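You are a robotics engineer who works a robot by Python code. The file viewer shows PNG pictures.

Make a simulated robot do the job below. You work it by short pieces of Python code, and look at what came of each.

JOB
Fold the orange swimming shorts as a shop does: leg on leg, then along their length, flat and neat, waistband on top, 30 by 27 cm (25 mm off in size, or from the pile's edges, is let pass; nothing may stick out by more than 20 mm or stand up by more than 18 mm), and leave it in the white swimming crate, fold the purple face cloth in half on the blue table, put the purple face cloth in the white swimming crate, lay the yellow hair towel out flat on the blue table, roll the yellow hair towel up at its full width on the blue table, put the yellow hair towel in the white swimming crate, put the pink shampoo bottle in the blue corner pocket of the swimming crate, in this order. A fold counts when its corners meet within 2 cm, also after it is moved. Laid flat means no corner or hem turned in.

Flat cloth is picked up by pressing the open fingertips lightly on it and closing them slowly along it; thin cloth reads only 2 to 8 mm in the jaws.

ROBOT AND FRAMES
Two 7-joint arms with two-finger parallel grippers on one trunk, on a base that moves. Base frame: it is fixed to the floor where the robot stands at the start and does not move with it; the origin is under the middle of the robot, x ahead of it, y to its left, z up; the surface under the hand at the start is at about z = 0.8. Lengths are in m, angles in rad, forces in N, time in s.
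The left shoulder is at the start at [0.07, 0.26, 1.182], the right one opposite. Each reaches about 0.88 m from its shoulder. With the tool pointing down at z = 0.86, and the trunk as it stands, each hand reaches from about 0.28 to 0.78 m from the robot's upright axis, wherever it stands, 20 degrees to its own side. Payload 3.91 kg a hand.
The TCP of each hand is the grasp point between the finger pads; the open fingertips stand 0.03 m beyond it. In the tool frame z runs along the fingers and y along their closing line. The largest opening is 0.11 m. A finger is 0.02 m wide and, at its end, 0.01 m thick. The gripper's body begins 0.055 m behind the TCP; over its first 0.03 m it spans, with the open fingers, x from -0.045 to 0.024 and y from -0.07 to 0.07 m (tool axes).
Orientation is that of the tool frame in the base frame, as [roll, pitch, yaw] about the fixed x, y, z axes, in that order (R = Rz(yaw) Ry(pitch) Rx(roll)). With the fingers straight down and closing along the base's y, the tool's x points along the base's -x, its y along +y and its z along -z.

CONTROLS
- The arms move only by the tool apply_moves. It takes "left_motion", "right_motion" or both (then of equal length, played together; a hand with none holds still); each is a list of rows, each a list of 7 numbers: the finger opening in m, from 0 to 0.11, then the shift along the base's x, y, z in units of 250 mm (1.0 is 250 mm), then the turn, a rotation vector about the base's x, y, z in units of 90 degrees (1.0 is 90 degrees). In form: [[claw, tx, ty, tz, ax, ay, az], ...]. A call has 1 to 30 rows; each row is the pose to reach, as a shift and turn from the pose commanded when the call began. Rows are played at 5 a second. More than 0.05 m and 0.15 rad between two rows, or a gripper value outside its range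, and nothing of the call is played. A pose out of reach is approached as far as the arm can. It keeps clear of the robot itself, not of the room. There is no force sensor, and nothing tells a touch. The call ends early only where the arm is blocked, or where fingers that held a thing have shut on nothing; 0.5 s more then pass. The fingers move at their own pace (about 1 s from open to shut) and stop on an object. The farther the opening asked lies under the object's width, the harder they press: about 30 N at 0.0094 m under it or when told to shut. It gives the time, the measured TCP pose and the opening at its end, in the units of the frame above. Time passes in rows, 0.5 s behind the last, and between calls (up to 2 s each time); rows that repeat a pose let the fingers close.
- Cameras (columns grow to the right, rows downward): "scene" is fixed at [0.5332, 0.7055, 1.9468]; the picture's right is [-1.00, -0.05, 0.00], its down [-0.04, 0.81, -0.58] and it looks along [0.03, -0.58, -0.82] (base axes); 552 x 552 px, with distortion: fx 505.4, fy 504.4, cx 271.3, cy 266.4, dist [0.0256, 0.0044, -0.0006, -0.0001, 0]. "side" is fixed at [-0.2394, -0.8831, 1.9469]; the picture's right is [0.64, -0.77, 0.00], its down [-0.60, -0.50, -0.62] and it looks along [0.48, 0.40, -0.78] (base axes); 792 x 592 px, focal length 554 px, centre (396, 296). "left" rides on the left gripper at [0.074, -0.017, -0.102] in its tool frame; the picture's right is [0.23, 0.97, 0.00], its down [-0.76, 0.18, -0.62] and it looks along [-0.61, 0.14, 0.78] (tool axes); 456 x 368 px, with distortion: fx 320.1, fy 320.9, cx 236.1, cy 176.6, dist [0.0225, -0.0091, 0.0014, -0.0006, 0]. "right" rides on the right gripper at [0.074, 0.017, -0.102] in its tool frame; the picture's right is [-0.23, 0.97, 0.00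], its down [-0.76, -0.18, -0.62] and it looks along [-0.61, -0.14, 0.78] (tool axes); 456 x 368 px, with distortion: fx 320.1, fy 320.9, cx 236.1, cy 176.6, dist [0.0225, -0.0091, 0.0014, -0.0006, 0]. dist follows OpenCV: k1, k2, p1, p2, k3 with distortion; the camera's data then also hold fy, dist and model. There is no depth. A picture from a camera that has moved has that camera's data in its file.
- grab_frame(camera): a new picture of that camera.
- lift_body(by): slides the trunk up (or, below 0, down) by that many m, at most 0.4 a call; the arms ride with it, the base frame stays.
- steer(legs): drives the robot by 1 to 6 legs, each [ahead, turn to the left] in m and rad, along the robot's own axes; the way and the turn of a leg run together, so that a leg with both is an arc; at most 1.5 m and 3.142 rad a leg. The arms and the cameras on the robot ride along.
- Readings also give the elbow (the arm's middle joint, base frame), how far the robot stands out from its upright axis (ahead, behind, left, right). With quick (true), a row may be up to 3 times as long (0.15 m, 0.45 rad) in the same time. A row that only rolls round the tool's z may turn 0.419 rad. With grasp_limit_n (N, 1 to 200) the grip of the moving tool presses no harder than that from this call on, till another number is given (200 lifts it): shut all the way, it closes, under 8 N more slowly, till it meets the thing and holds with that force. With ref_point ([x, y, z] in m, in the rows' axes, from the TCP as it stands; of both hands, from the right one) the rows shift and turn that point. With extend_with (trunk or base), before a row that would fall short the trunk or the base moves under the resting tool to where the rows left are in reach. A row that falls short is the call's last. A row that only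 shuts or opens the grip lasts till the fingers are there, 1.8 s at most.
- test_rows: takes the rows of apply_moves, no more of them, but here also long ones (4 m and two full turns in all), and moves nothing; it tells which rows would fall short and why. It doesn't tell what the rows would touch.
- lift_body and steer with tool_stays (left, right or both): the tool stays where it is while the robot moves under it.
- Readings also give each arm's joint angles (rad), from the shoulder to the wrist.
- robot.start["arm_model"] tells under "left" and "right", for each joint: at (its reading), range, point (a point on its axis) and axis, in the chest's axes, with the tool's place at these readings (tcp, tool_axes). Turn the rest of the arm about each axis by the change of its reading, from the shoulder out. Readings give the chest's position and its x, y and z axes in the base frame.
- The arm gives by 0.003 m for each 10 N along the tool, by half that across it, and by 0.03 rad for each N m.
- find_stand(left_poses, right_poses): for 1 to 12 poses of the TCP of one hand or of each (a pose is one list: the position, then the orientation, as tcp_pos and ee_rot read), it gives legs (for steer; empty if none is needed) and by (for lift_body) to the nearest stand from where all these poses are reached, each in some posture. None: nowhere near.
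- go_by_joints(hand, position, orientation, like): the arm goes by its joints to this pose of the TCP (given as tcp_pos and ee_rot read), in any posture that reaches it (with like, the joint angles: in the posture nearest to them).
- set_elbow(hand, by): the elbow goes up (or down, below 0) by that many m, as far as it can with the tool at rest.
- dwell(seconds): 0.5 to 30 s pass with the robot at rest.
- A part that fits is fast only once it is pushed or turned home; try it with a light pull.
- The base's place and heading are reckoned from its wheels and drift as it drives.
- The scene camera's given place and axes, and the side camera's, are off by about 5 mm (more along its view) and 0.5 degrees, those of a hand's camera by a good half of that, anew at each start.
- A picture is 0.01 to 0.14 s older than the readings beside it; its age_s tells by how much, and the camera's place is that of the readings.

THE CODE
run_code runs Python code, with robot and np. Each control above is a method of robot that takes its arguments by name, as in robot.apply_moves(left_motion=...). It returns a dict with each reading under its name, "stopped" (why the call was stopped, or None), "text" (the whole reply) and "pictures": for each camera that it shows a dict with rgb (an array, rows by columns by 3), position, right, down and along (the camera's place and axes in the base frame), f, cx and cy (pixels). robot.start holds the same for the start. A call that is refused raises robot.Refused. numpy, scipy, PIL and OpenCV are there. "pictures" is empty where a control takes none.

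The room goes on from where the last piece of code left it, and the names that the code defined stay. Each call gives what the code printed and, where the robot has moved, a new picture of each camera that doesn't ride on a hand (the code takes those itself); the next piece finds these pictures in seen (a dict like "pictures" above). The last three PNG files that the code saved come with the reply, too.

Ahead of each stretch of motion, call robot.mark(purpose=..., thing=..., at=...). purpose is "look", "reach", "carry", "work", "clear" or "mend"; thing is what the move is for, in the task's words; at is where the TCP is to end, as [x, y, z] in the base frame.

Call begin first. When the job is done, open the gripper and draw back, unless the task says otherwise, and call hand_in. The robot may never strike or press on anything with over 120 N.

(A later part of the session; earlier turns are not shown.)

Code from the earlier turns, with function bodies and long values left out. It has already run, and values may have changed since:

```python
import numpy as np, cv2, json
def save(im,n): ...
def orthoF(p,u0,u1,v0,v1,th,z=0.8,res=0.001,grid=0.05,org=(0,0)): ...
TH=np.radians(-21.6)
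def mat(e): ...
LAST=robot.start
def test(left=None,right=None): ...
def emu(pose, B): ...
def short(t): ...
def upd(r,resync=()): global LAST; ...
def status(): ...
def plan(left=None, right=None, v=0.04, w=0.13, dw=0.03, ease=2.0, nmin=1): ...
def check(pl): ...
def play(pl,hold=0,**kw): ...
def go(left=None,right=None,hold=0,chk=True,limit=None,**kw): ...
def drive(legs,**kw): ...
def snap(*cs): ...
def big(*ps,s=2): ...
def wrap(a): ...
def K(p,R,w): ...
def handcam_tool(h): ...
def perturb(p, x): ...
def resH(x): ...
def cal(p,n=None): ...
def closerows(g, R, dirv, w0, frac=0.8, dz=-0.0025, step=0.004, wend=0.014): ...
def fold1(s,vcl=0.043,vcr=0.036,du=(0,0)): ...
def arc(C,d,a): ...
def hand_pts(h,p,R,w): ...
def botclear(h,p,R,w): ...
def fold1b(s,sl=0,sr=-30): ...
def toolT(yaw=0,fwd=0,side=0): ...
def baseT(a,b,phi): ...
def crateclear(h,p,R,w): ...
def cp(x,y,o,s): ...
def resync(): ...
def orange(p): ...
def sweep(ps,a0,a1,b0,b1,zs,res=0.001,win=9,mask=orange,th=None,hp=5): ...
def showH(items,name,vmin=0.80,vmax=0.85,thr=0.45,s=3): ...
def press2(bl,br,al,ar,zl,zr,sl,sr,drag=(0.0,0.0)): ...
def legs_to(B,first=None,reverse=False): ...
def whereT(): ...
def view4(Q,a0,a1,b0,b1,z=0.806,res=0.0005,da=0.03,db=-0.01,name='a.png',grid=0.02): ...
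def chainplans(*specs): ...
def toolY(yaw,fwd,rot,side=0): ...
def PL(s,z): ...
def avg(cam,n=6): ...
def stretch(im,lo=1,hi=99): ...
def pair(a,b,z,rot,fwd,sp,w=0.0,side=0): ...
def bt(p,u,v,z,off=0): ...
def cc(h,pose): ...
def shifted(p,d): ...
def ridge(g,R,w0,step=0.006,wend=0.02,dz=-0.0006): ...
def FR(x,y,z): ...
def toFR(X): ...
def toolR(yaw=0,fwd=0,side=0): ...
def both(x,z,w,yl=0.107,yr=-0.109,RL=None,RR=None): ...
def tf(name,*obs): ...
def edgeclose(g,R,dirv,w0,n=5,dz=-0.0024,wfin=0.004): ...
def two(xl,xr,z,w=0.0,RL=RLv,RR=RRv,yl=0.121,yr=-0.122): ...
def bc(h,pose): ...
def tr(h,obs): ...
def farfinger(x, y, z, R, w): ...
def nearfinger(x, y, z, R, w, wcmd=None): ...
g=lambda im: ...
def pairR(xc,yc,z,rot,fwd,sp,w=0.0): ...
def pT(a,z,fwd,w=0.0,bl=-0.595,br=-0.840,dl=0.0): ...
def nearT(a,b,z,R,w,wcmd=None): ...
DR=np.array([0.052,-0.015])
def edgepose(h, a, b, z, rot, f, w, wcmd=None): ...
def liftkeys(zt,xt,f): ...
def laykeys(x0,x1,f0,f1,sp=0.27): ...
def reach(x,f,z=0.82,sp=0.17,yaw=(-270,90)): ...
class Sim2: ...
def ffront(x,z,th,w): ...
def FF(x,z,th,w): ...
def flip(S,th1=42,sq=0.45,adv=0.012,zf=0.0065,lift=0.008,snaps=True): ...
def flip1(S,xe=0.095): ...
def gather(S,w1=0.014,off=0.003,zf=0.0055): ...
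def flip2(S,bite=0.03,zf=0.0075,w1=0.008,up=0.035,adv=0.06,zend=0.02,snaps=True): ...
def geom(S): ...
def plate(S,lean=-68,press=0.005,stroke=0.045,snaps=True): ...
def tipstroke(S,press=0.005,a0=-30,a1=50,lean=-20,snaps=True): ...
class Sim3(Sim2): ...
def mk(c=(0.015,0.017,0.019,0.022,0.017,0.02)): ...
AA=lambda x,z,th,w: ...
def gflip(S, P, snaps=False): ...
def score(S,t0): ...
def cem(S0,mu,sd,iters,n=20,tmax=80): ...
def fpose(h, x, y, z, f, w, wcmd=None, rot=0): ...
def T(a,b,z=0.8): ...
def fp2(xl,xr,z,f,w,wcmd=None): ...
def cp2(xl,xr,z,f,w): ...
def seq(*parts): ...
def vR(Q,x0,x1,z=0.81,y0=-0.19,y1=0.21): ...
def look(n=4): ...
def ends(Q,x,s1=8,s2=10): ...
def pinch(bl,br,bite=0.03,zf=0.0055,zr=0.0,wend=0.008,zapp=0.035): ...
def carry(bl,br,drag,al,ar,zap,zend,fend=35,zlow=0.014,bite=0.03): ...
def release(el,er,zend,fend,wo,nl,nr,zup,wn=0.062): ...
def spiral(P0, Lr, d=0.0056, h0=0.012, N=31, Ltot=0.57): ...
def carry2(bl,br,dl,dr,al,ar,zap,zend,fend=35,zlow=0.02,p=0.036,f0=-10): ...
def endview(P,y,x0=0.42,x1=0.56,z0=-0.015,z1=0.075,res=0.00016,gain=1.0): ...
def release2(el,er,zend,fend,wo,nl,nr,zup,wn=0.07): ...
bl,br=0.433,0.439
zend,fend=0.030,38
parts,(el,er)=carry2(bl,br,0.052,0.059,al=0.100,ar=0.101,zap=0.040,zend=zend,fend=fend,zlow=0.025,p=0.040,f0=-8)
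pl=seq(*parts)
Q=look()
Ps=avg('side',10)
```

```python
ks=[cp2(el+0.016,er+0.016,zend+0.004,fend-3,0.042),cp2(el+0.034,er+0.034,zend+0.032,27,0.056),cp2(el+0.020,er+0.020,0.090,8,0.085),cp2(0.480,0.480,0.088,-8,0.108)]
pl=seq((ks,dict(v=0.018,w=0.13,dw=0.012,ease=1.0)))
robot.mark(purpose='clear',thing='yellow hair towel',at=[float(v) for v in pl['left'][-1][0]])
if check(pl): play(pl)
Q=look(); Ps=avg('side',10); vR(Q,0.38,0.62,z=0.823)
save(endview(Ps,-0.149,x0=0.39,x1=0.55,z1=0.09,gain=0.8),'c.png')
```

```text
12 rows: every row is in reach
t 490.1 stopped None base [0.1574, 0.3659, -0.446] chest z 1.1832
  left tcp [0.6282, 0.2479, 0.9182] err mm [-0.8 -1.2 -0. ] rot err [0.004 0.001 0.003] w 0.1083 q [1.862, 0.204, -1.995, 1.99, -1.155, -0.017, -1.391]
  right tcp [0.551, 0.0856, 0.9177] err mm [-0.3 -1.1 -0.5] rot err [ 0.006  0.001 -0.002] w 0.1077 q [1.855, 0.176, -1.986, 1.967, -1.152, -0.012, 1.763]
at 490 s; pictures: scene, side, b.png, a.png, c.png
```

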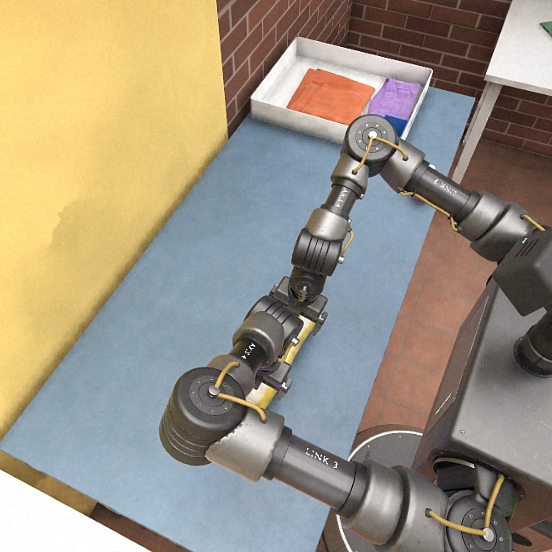

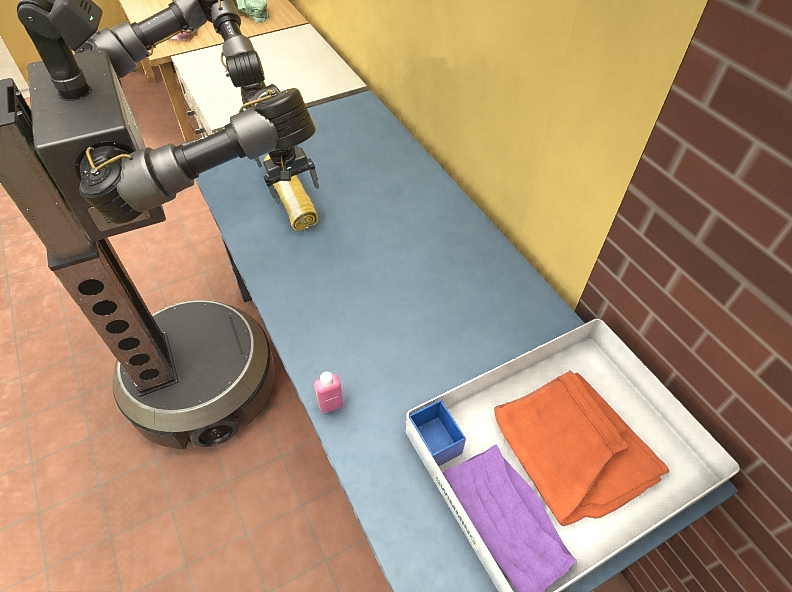

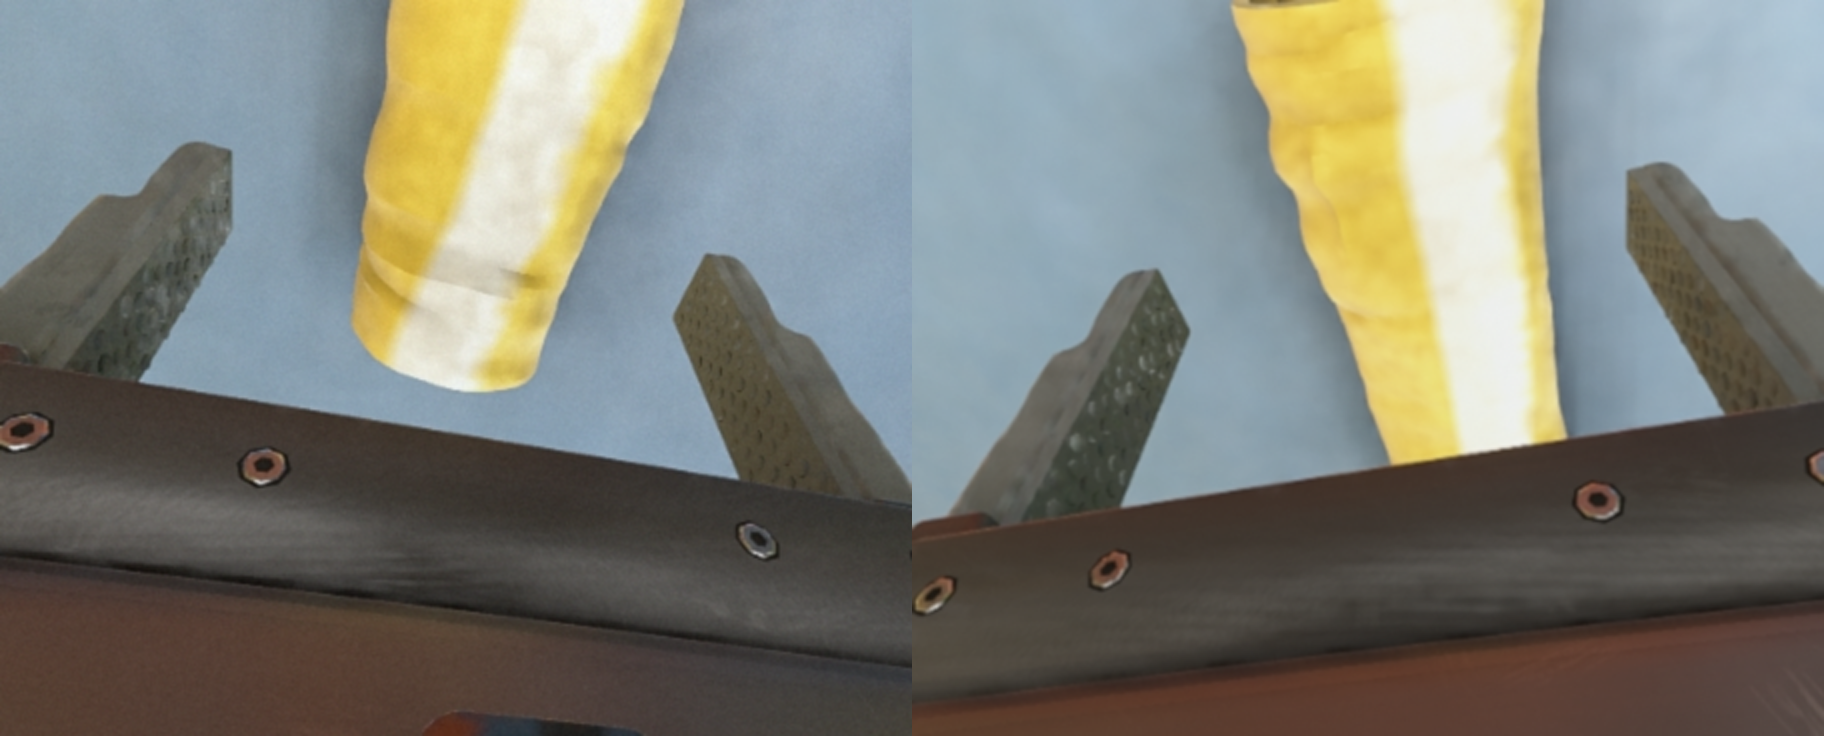

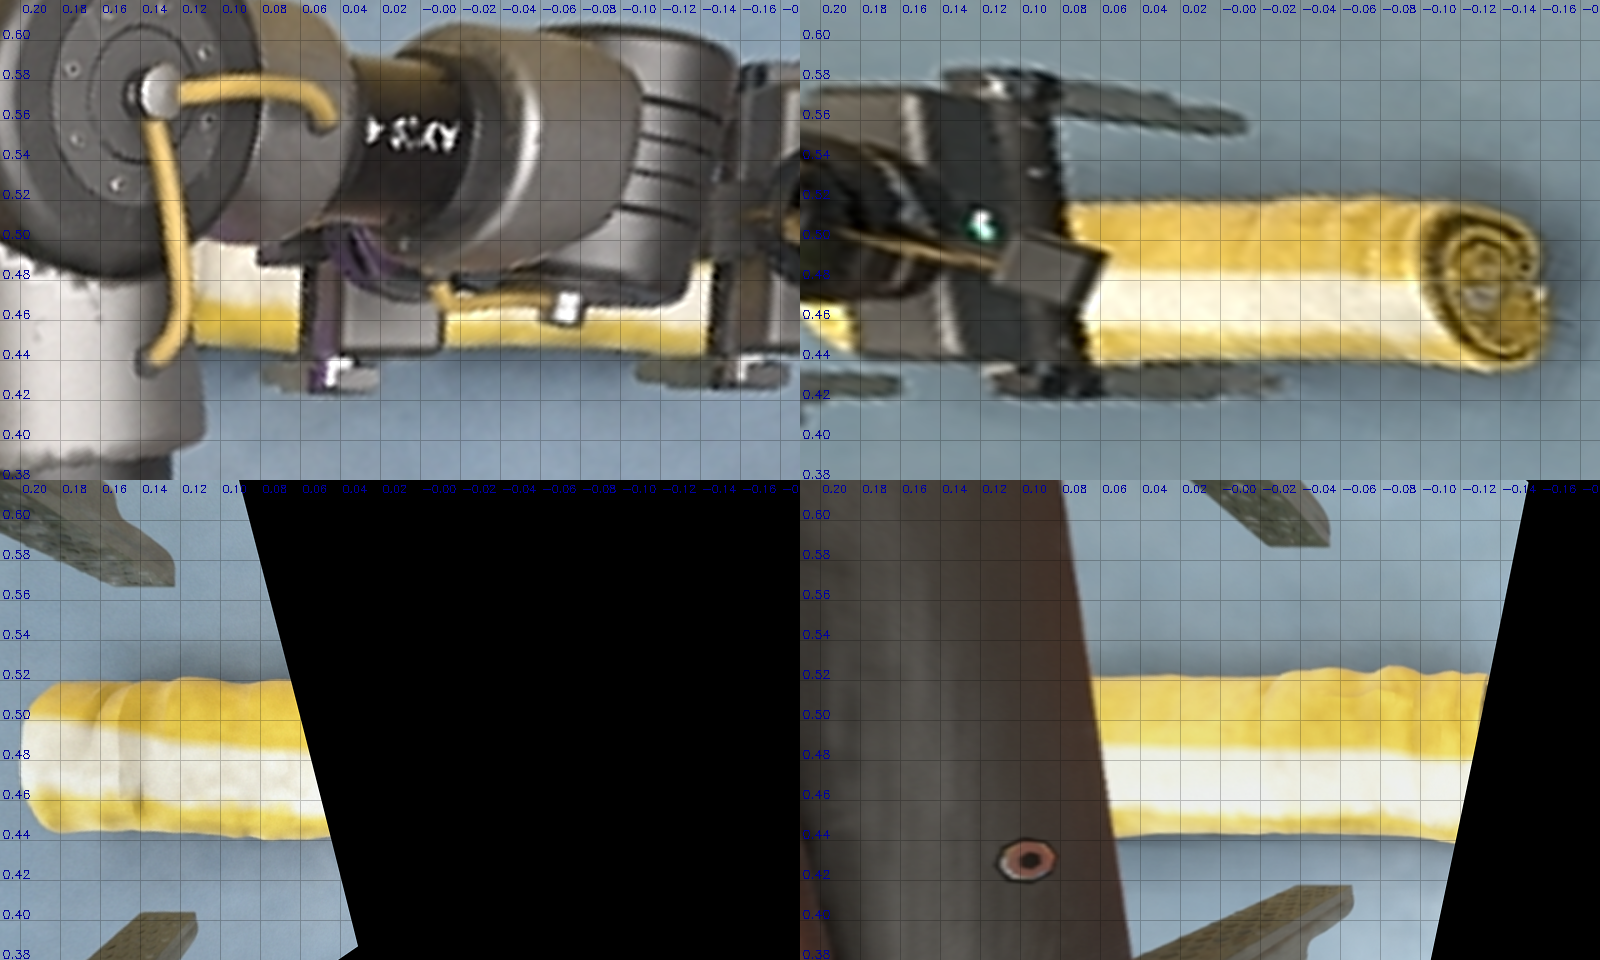

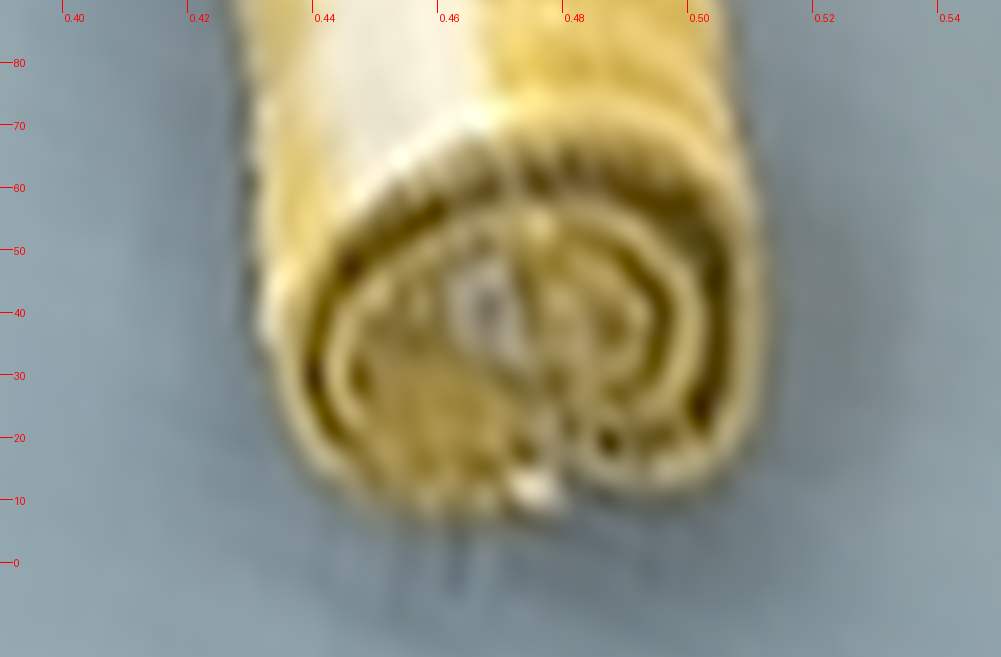

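```python
r=robot.dwell(seconds=1.5); upd(r)
print(DR)
```

```text
[ 0.052 -0.015]
at 492 s; pictures: scene, side
```

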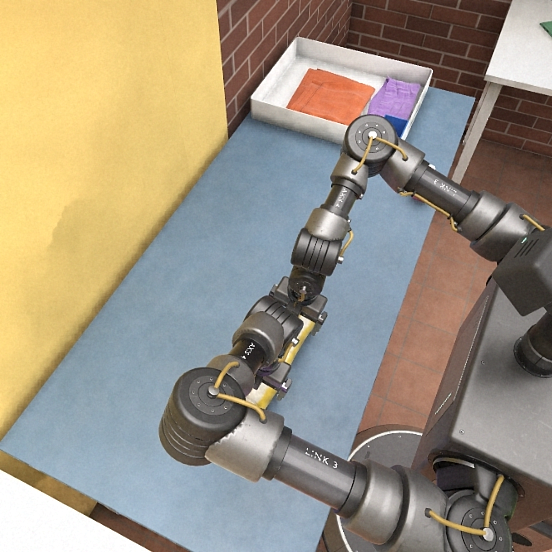

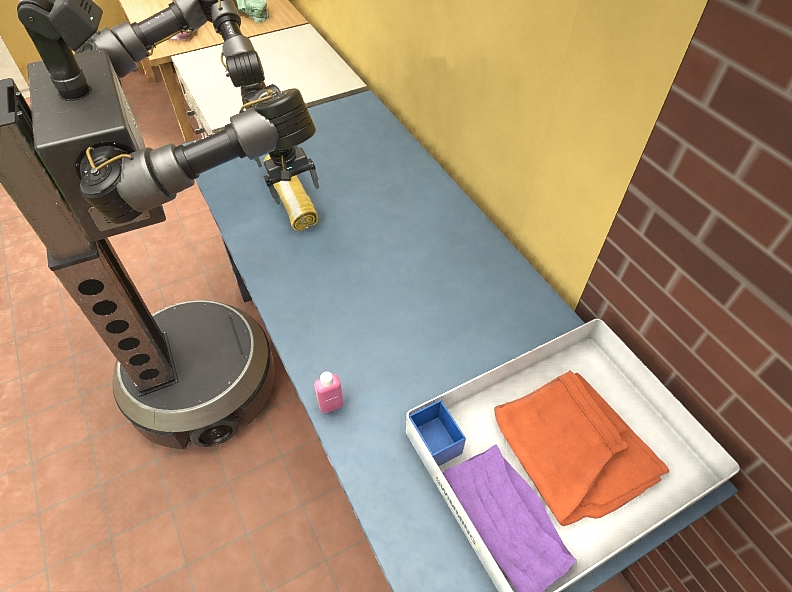

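```python
Ps=avg('side',8); Pc=avg('scene',8)
def g(P,k=2.2):
    q=dict(P); q['rgb']=(255*(np.asarray(P['rgb'])/255.)**k).astype(np.uint8); return q
a=orthoF(g(Pc),0.34,0.98,-0.92,-0.38,TH,0.807,0.0006,0.02); b=orthoF(g(Ps),0.34,0.98,-0.92,-0.38,TH,0.807,0.0006,0.02)
save(np.hstack([a,b]),'a.png')
a=orthoF(g(Pc),0.34,0.98,-0.92,-0.38,TH,0.877,0.0006,0.02); b=orthoF(g(Ps),0.34,0.98,-0.92,-0.38,TH,0.877,0.0006,0.02)
save(np.hstack([a,b]),'b.png')
print(LAST.keys()); print(r['text'])
```

```text
dict_keys(['stopped', 'text', 't', 'left_tcp_pos', 'left_ee_rot', 'left_width', 'left_joint angles', 'left_elbow', 'right_tcp_pos', 'right_ee_rot', 'right_width', 'right_joint angles', 'right_elbow', 'trunk travel left (down, up)', 'robot x, y, heading', 'stands out', 'chest position', 'chest axes', 'pictures'])
t: 491.6
left_tcp_pos: [0.628, 0.2485, 0.9183]
left_ee_rot: [-3.002, 0.003, -2.016]
left_width: 0.1083
left_joint angles: [1.862, 0.204, -1.995, 1.99, -1.155, -0.019, -1.391]
left_elbow: [0.683, 0.458, 1.279]
right_tcp_pos: [0.5509, 0.086, 0.9178]
right_ee_rot: [-3.007, 0.005, -2.019]
right_width: 0.1077
right_joint angles: [1.855, 0.176, -1.986, 1.965, -1.152, -0.009, 1.759]
right_elbow: [0.423, -0.092, 1.277]
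trunk travel left (down, up): [-0.693, 0.247]
robot x, y, heading: [0.1574, 0.3659, -0.446]
stands out: [0.54, 0.28, 0.38, 0.37]
chest position: [0.1586, 0.3652, 1.1832]
chest axes: [[0.9027, -0.4303, -0.0002], [0.4303, 0.9027, 0.0], [0.0002, -0.0001, 1.0]]
at 492 s; pictures: a.png, b.png
```

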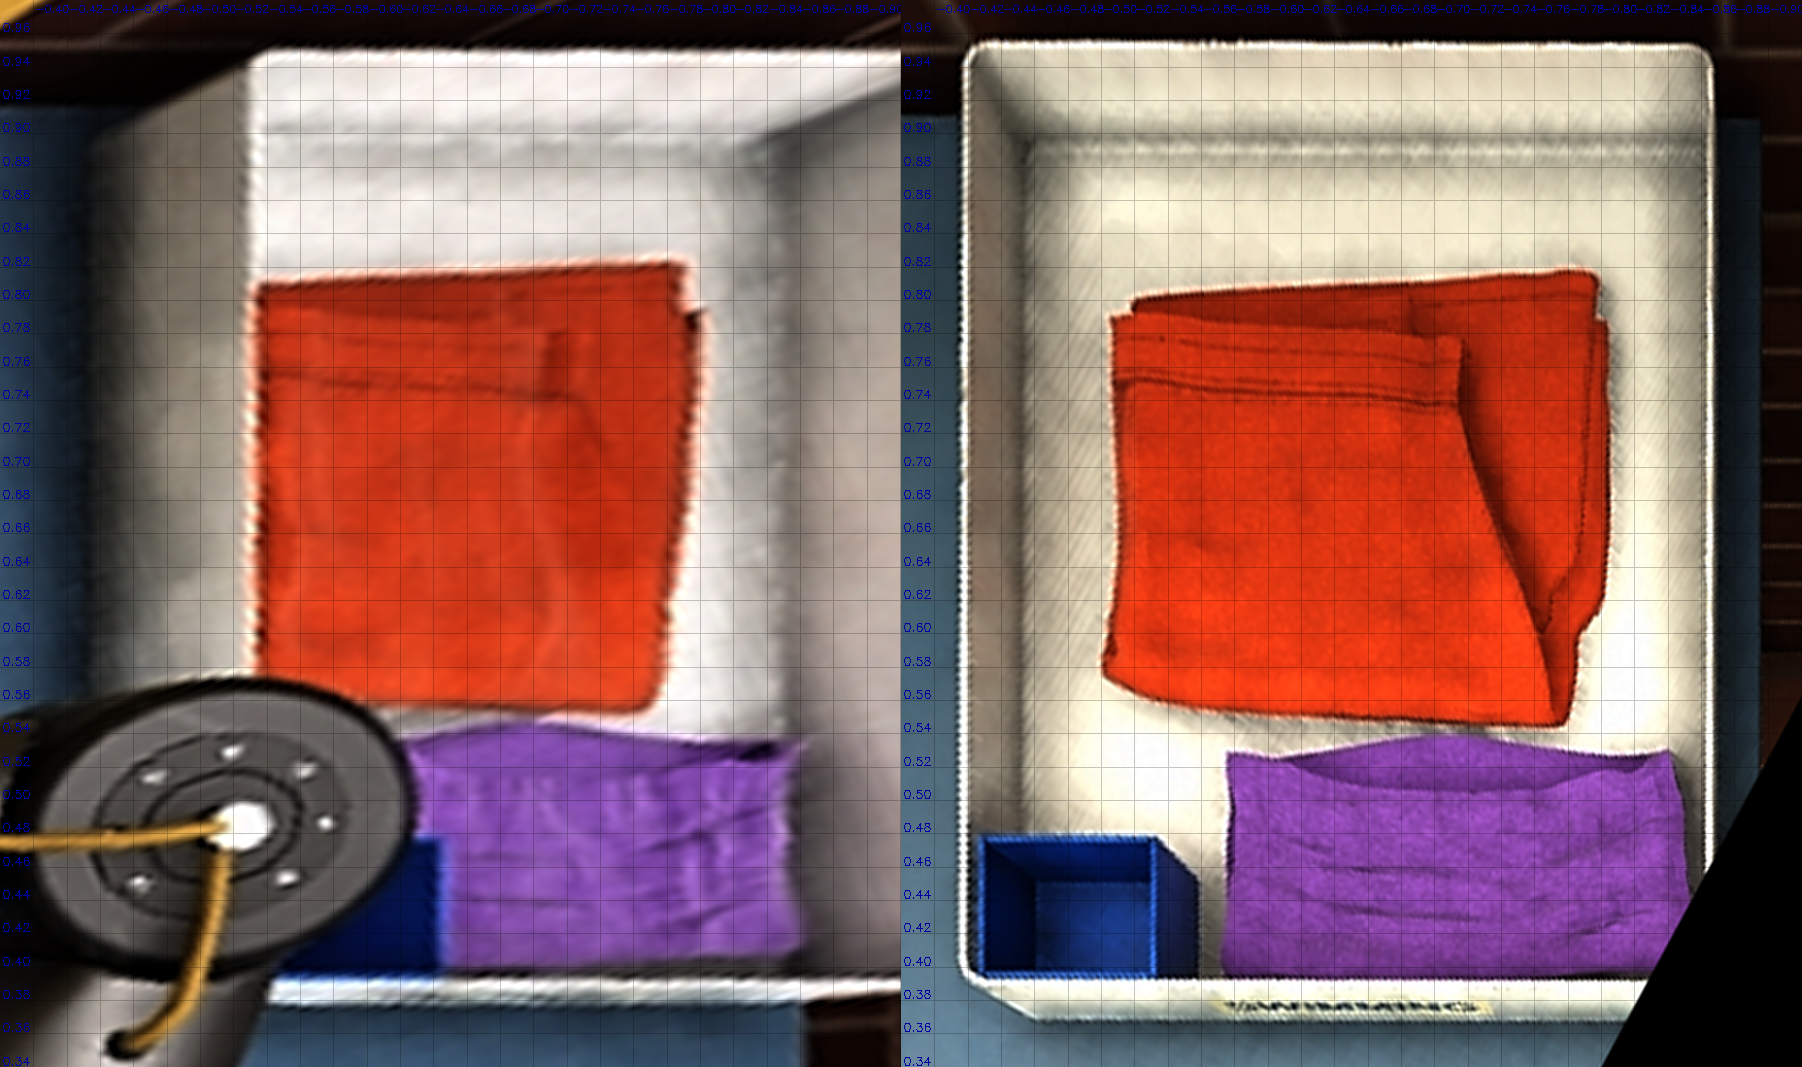

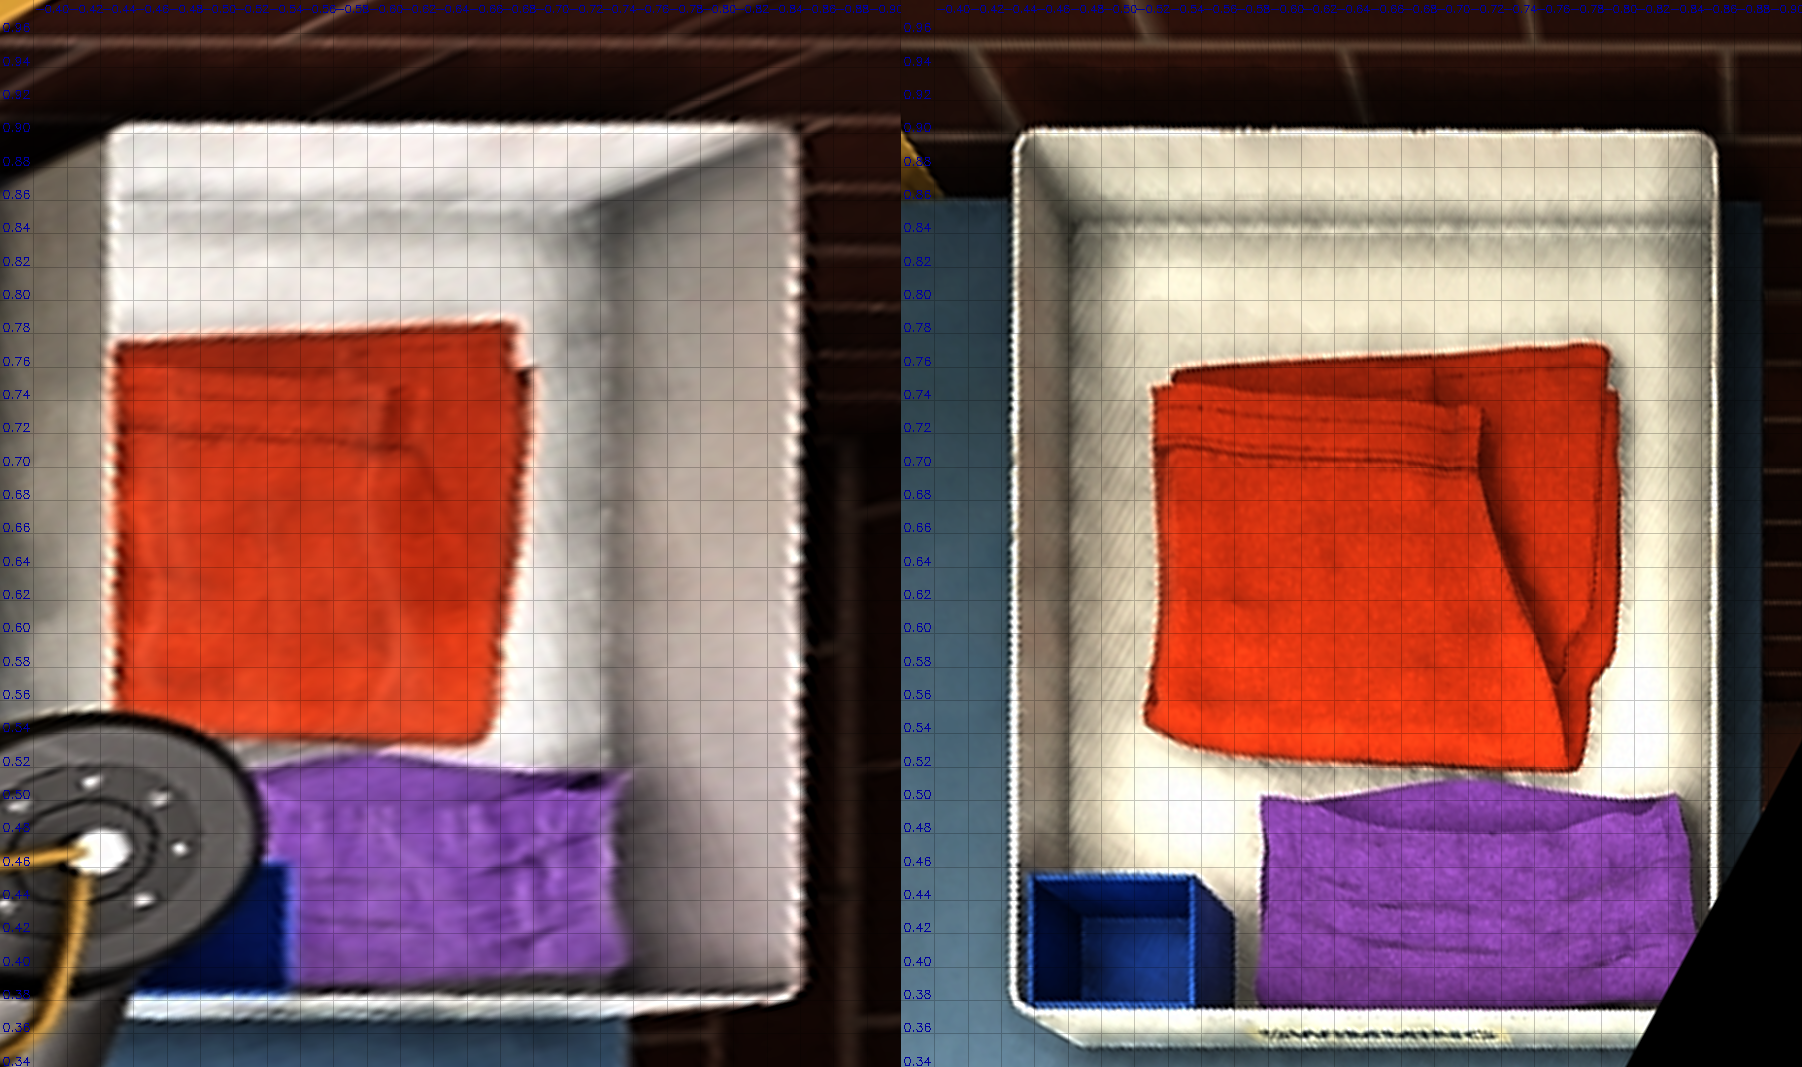

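```python
def W(a,b,z): return T(a+DR[0],b+DR[1],z)
def standW(a,b,hd): p=W(a,b,0); return (p[0],p[1],TH+np.radians(hd))
def placeposes(a,bc_,z,f,w,sp=0.18): return K(W(a,bc_+sp/2,z),toolT(-270,f),w),K(W(a,bc_-sp/2,z),toolT(90,f),w)
for st in [(0.116,-0.485,-10),(0.09,-0.49,-10),(0.07,-0.50,-10)]:
    B=standW(*st)
    for f in (-15,-22,-30,-38):
        ps=[cp2(0.48,0.48,0.2,-15,0.03)]+[tuple(emu(p,B) for p in placeposes(a,-0.645,z,f,0.03)) for a,z in ((0.75,0.95),(0.845,0.90),(0.857,0.82))]
        t=short(test(left=[p[0] for p in ps],right=[p[1] for p in ps])['text'])
        print(st,f,t[:260])
```

```text
(0.116, -0.485, -10) -15 left hand would fall short: row 4 (row 4: joint 3 at its end ; short by 0.011 m and 0.0 rad; another posture of the arm reaches the last pose)
right hand would fall short: row 4 (row 4: joint 3 at its end ; short by 0.011 m and 0.0 rad; another posture of the 
(0.116, -0.485, -10) -22 every row is in reach
(0.116, -0.485, -10) -30 every row is in reach
(0.116, -0.485, -10) -38 every row is in reach
(0.09, -0.49, -10) -15 left hand would fall short: row 3, 4 (row 3: joint 3 at its end ; short by 0.007 m and 0.0 rad; another posture of the arm reaches the last pose)
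right hand would fall short: row 3, 4 (row 3: joint 3 at its end ; short by 0.013 m and 0.0 rad; the last pose is 
(0.09, -0.49, -10) -22 every row is in reach
(0.09, -0.49, -10) -30 every row is in reach
(0.09, -0.49, -10) -38 every row is in reach
(0.07, -0.5, -10) -15 left hand would fall short: row 3, 4 (row 3: joint 3 at its end ; short by 0.023 m and 0.0 rad; the last pose is in reach with the trunk moved by -0.05 m)
right hand would fall short: row 3, 4 (row 3: joint 3 at its end ; short by 0.035 m and 0.0 rad; no clear
(0.07, -0.5, -10) -22 left hand would fall short: row 4 (row 4: joint 3 at its end ; short by 0.041 m and 0.0 rad; another posture of the arm reaches the last pose)
right hand would fall short: row 4 (row 4: joint 3 at its end ; short by 0.08 m and 0.0 rad; the last pose is in reac
(0.07, -0.5, -10) -30 every row is in reach
(0.07, -0.5, -10) -38 every row is in reach
at 492 s; pictures: scene, side
```

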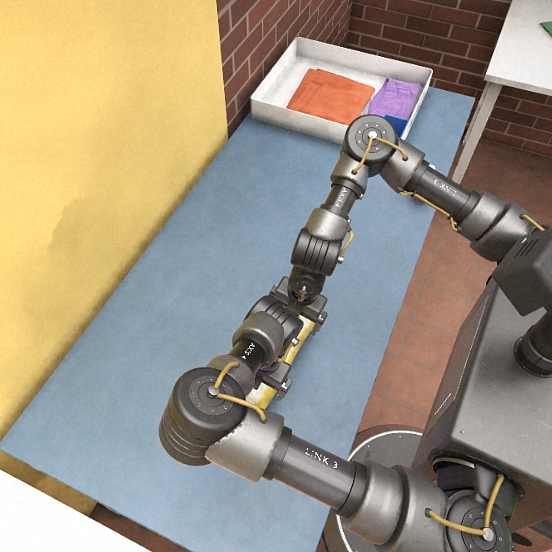

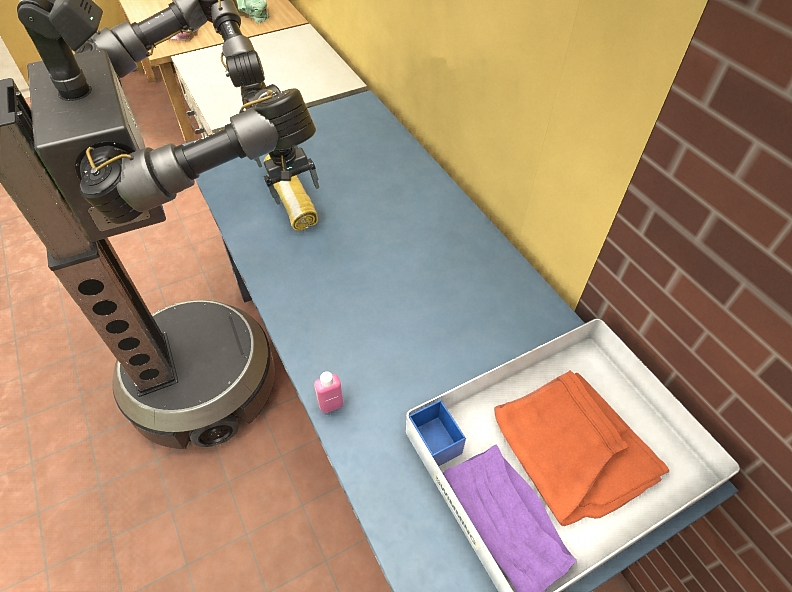

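```python
xc=0.482
down=([cp2(xc,xc,0.05,-8,0.108),cp2(xc,xc,0.0125,-8,0.102)],dict(v=0.018,ease=1.5))
rows=[cp2(xc,xc,z,f,w) for z,f,w in [(0.012,-8.5,0.088),(0.0115,-9,0.074),(0.011,-10,0.060),(0.0105,-11,0.047),(0.0105,-12,0.036),(0.0115,-12,0.0),(0.0125,-12,0.0)]]
pl=seq(down,(rows,None))
robot.mark(purpose='reach',thing='yellow hair towel',at=[float(v) for v in pl['left'][-1][0]])
if check(pl): play(pl,grasp_limit_n=10)
Q=look(); Ps=avg('side',10)
save(endview(Ps,-0.149,x0=0.40,x1=0.56,z1=0.10,gain=0.8),'c.png')
```

```text
13 rows: every row is in reach
t 494.7 stopped None base [0.1574, 0.3659, -0.446] chest z 1.1816
  left tcp [0.6282, 0.2484, 0.8426] err mm [-0.7 -0.7  0.3] rot err [ 0.001 -0.003  0.003] w 0.075 q [1.707, 0.173, -2.077, 1.957, -1.11, -0.257, -1.4]
  right tcp [0.5502, 0.0858, 0.842] err mm [-1.1 -0.9 -0.3] rot err [ 0.004  0.002 -0.002] w 0.0747 q [1.71, 0.138, -2.082, 1.934, -1.098, -0.239, 1.759]
at 499 s; pictures: scene, side, b.png, c.png
```

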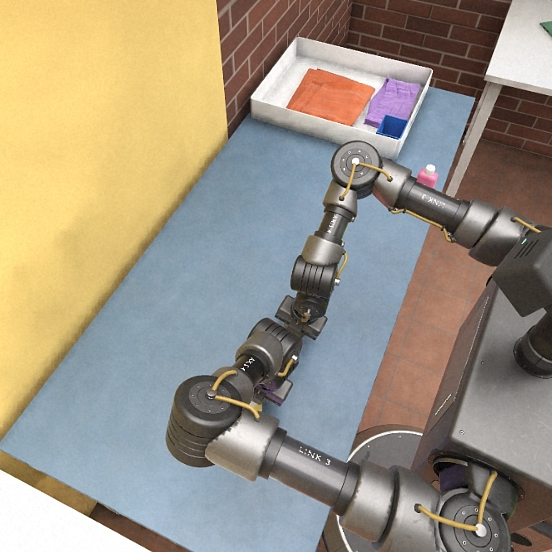

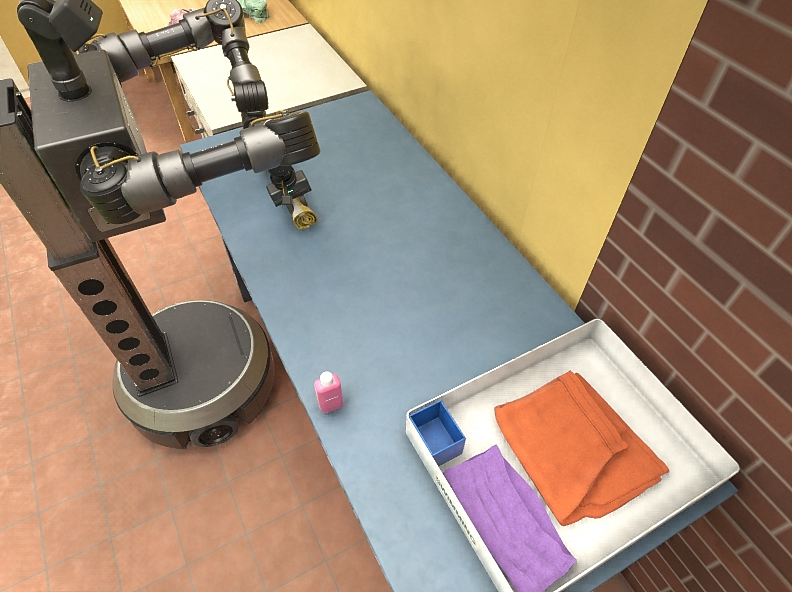

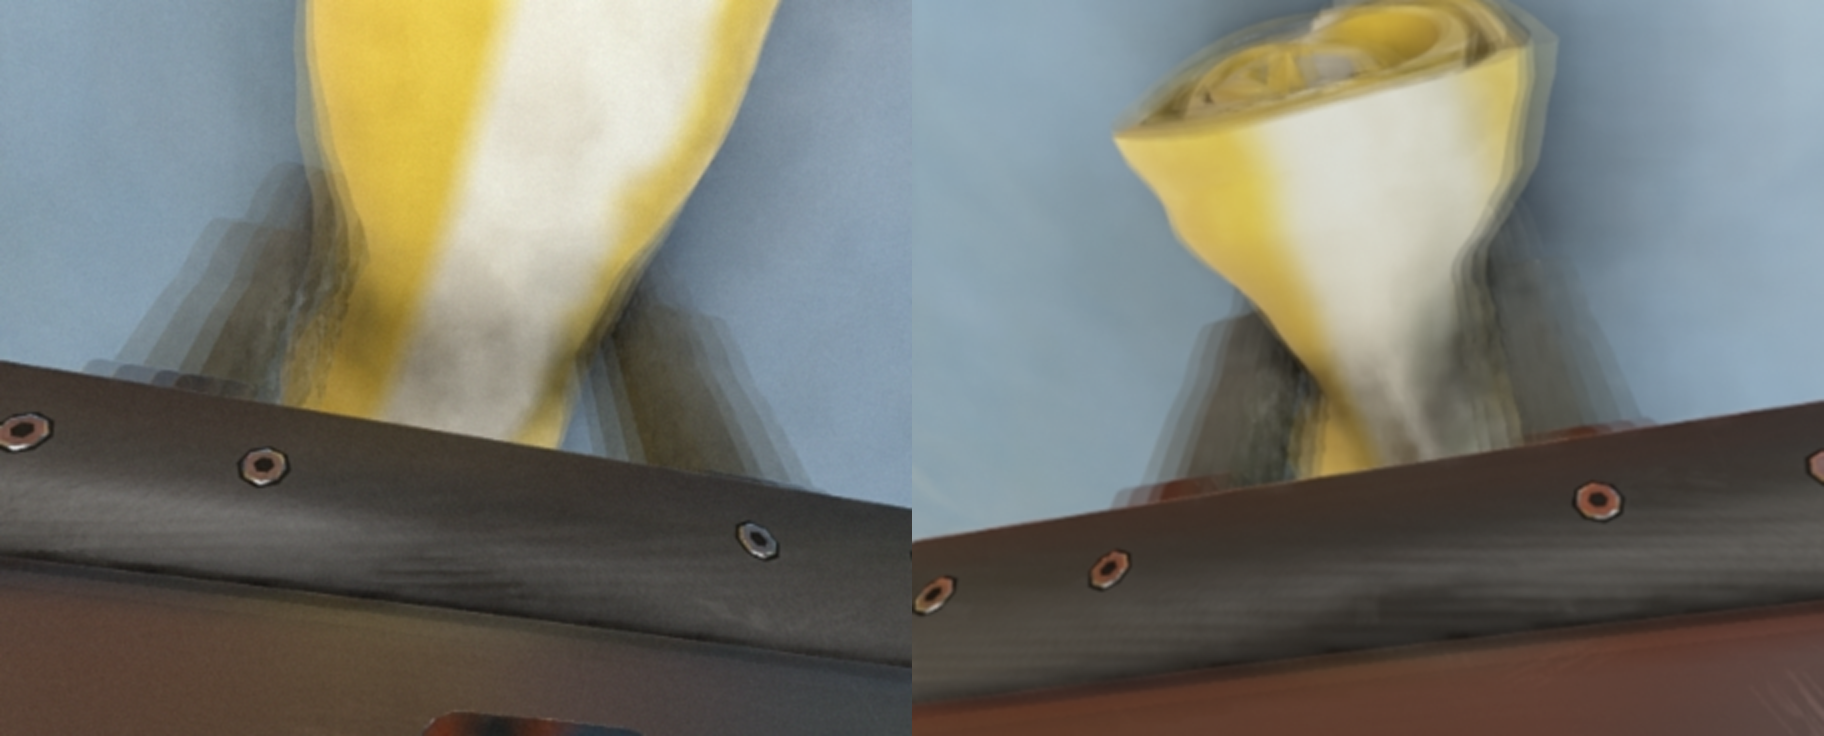

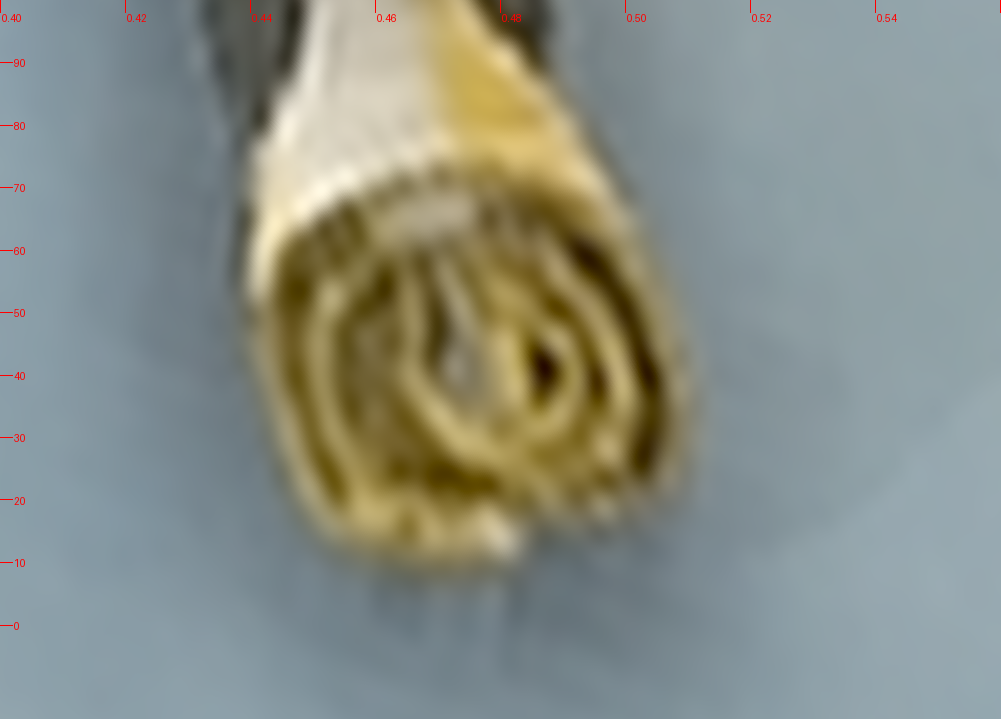

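```python
r=robot.grab_frame(camera='right'); print(r['text'][:700]); Q=look(2)
```

```text
taken
at 499 s; pictures: b.png
```

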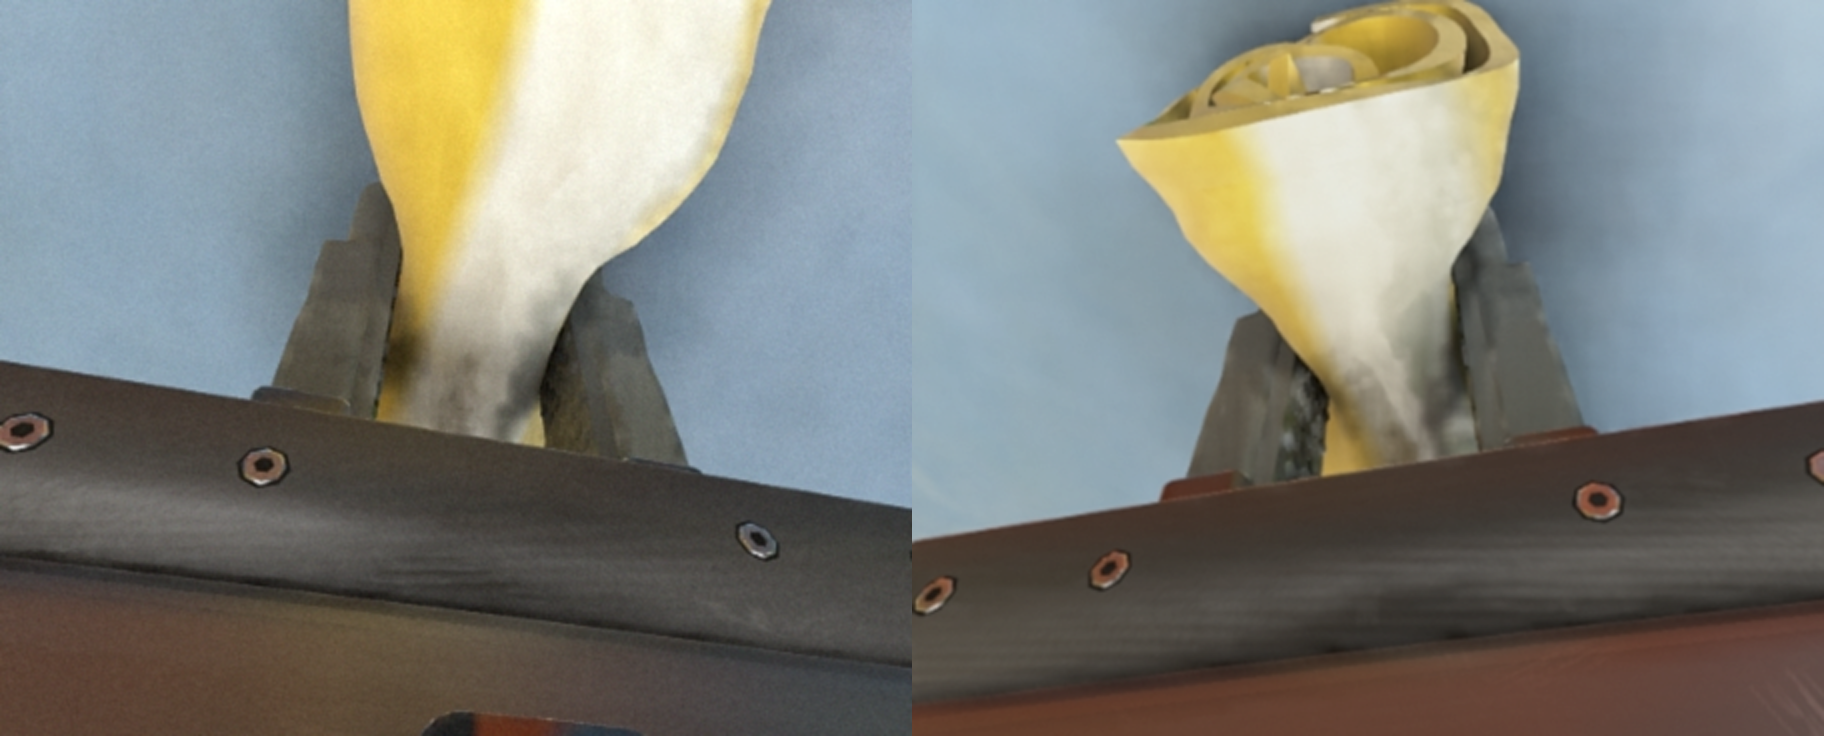

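```python
pl=seq(([cp2(xc,xc,0.06,-13,0),cp2(0.50,0.50,0.185,-18,0)],dict(v=0.026,ease=2)))
robot.mark(purpose='carry',thing='yellow hair towel',at=[float(v) for v in pl['left'][-1][0]])
if check(pl): play(pl)
Q=look(2); Ps=avg('side',6)
save(endview(Ps,-0.145,x0=0.41,x1=0.57,z0=0.14,z1=0.28,gain=0.8),'c.png'); print(LAST['stands out'])
```

```text
9 rows: every row is in reach
t 501.2 stopped None base [0.1574, 0.3659, -0.446] chest z 1.1829
  left tcp [0.6414, 0.2419, 1.0143] err mm [-1.  -0.7  0.3] rot err [0.006 0.001 0.003] w 0.0268 q [2.058, 0.222, -1.904, 2.079, -1.237, 0.012, -1.312]
  right tcp [0.5641, 0.0797, 1.0142] err mm [-0.7 -0.5  0.2] rot err [ 0.006  0.004 -0.004] w 0.0249 q [2.054, 0.194, -1.897, 2.054, -1.23, 0.019, 1.843]
[0.53, 0.28, 0.39, 0.38]
at 501 s; pictures: scene, side, b.png, c.png
```

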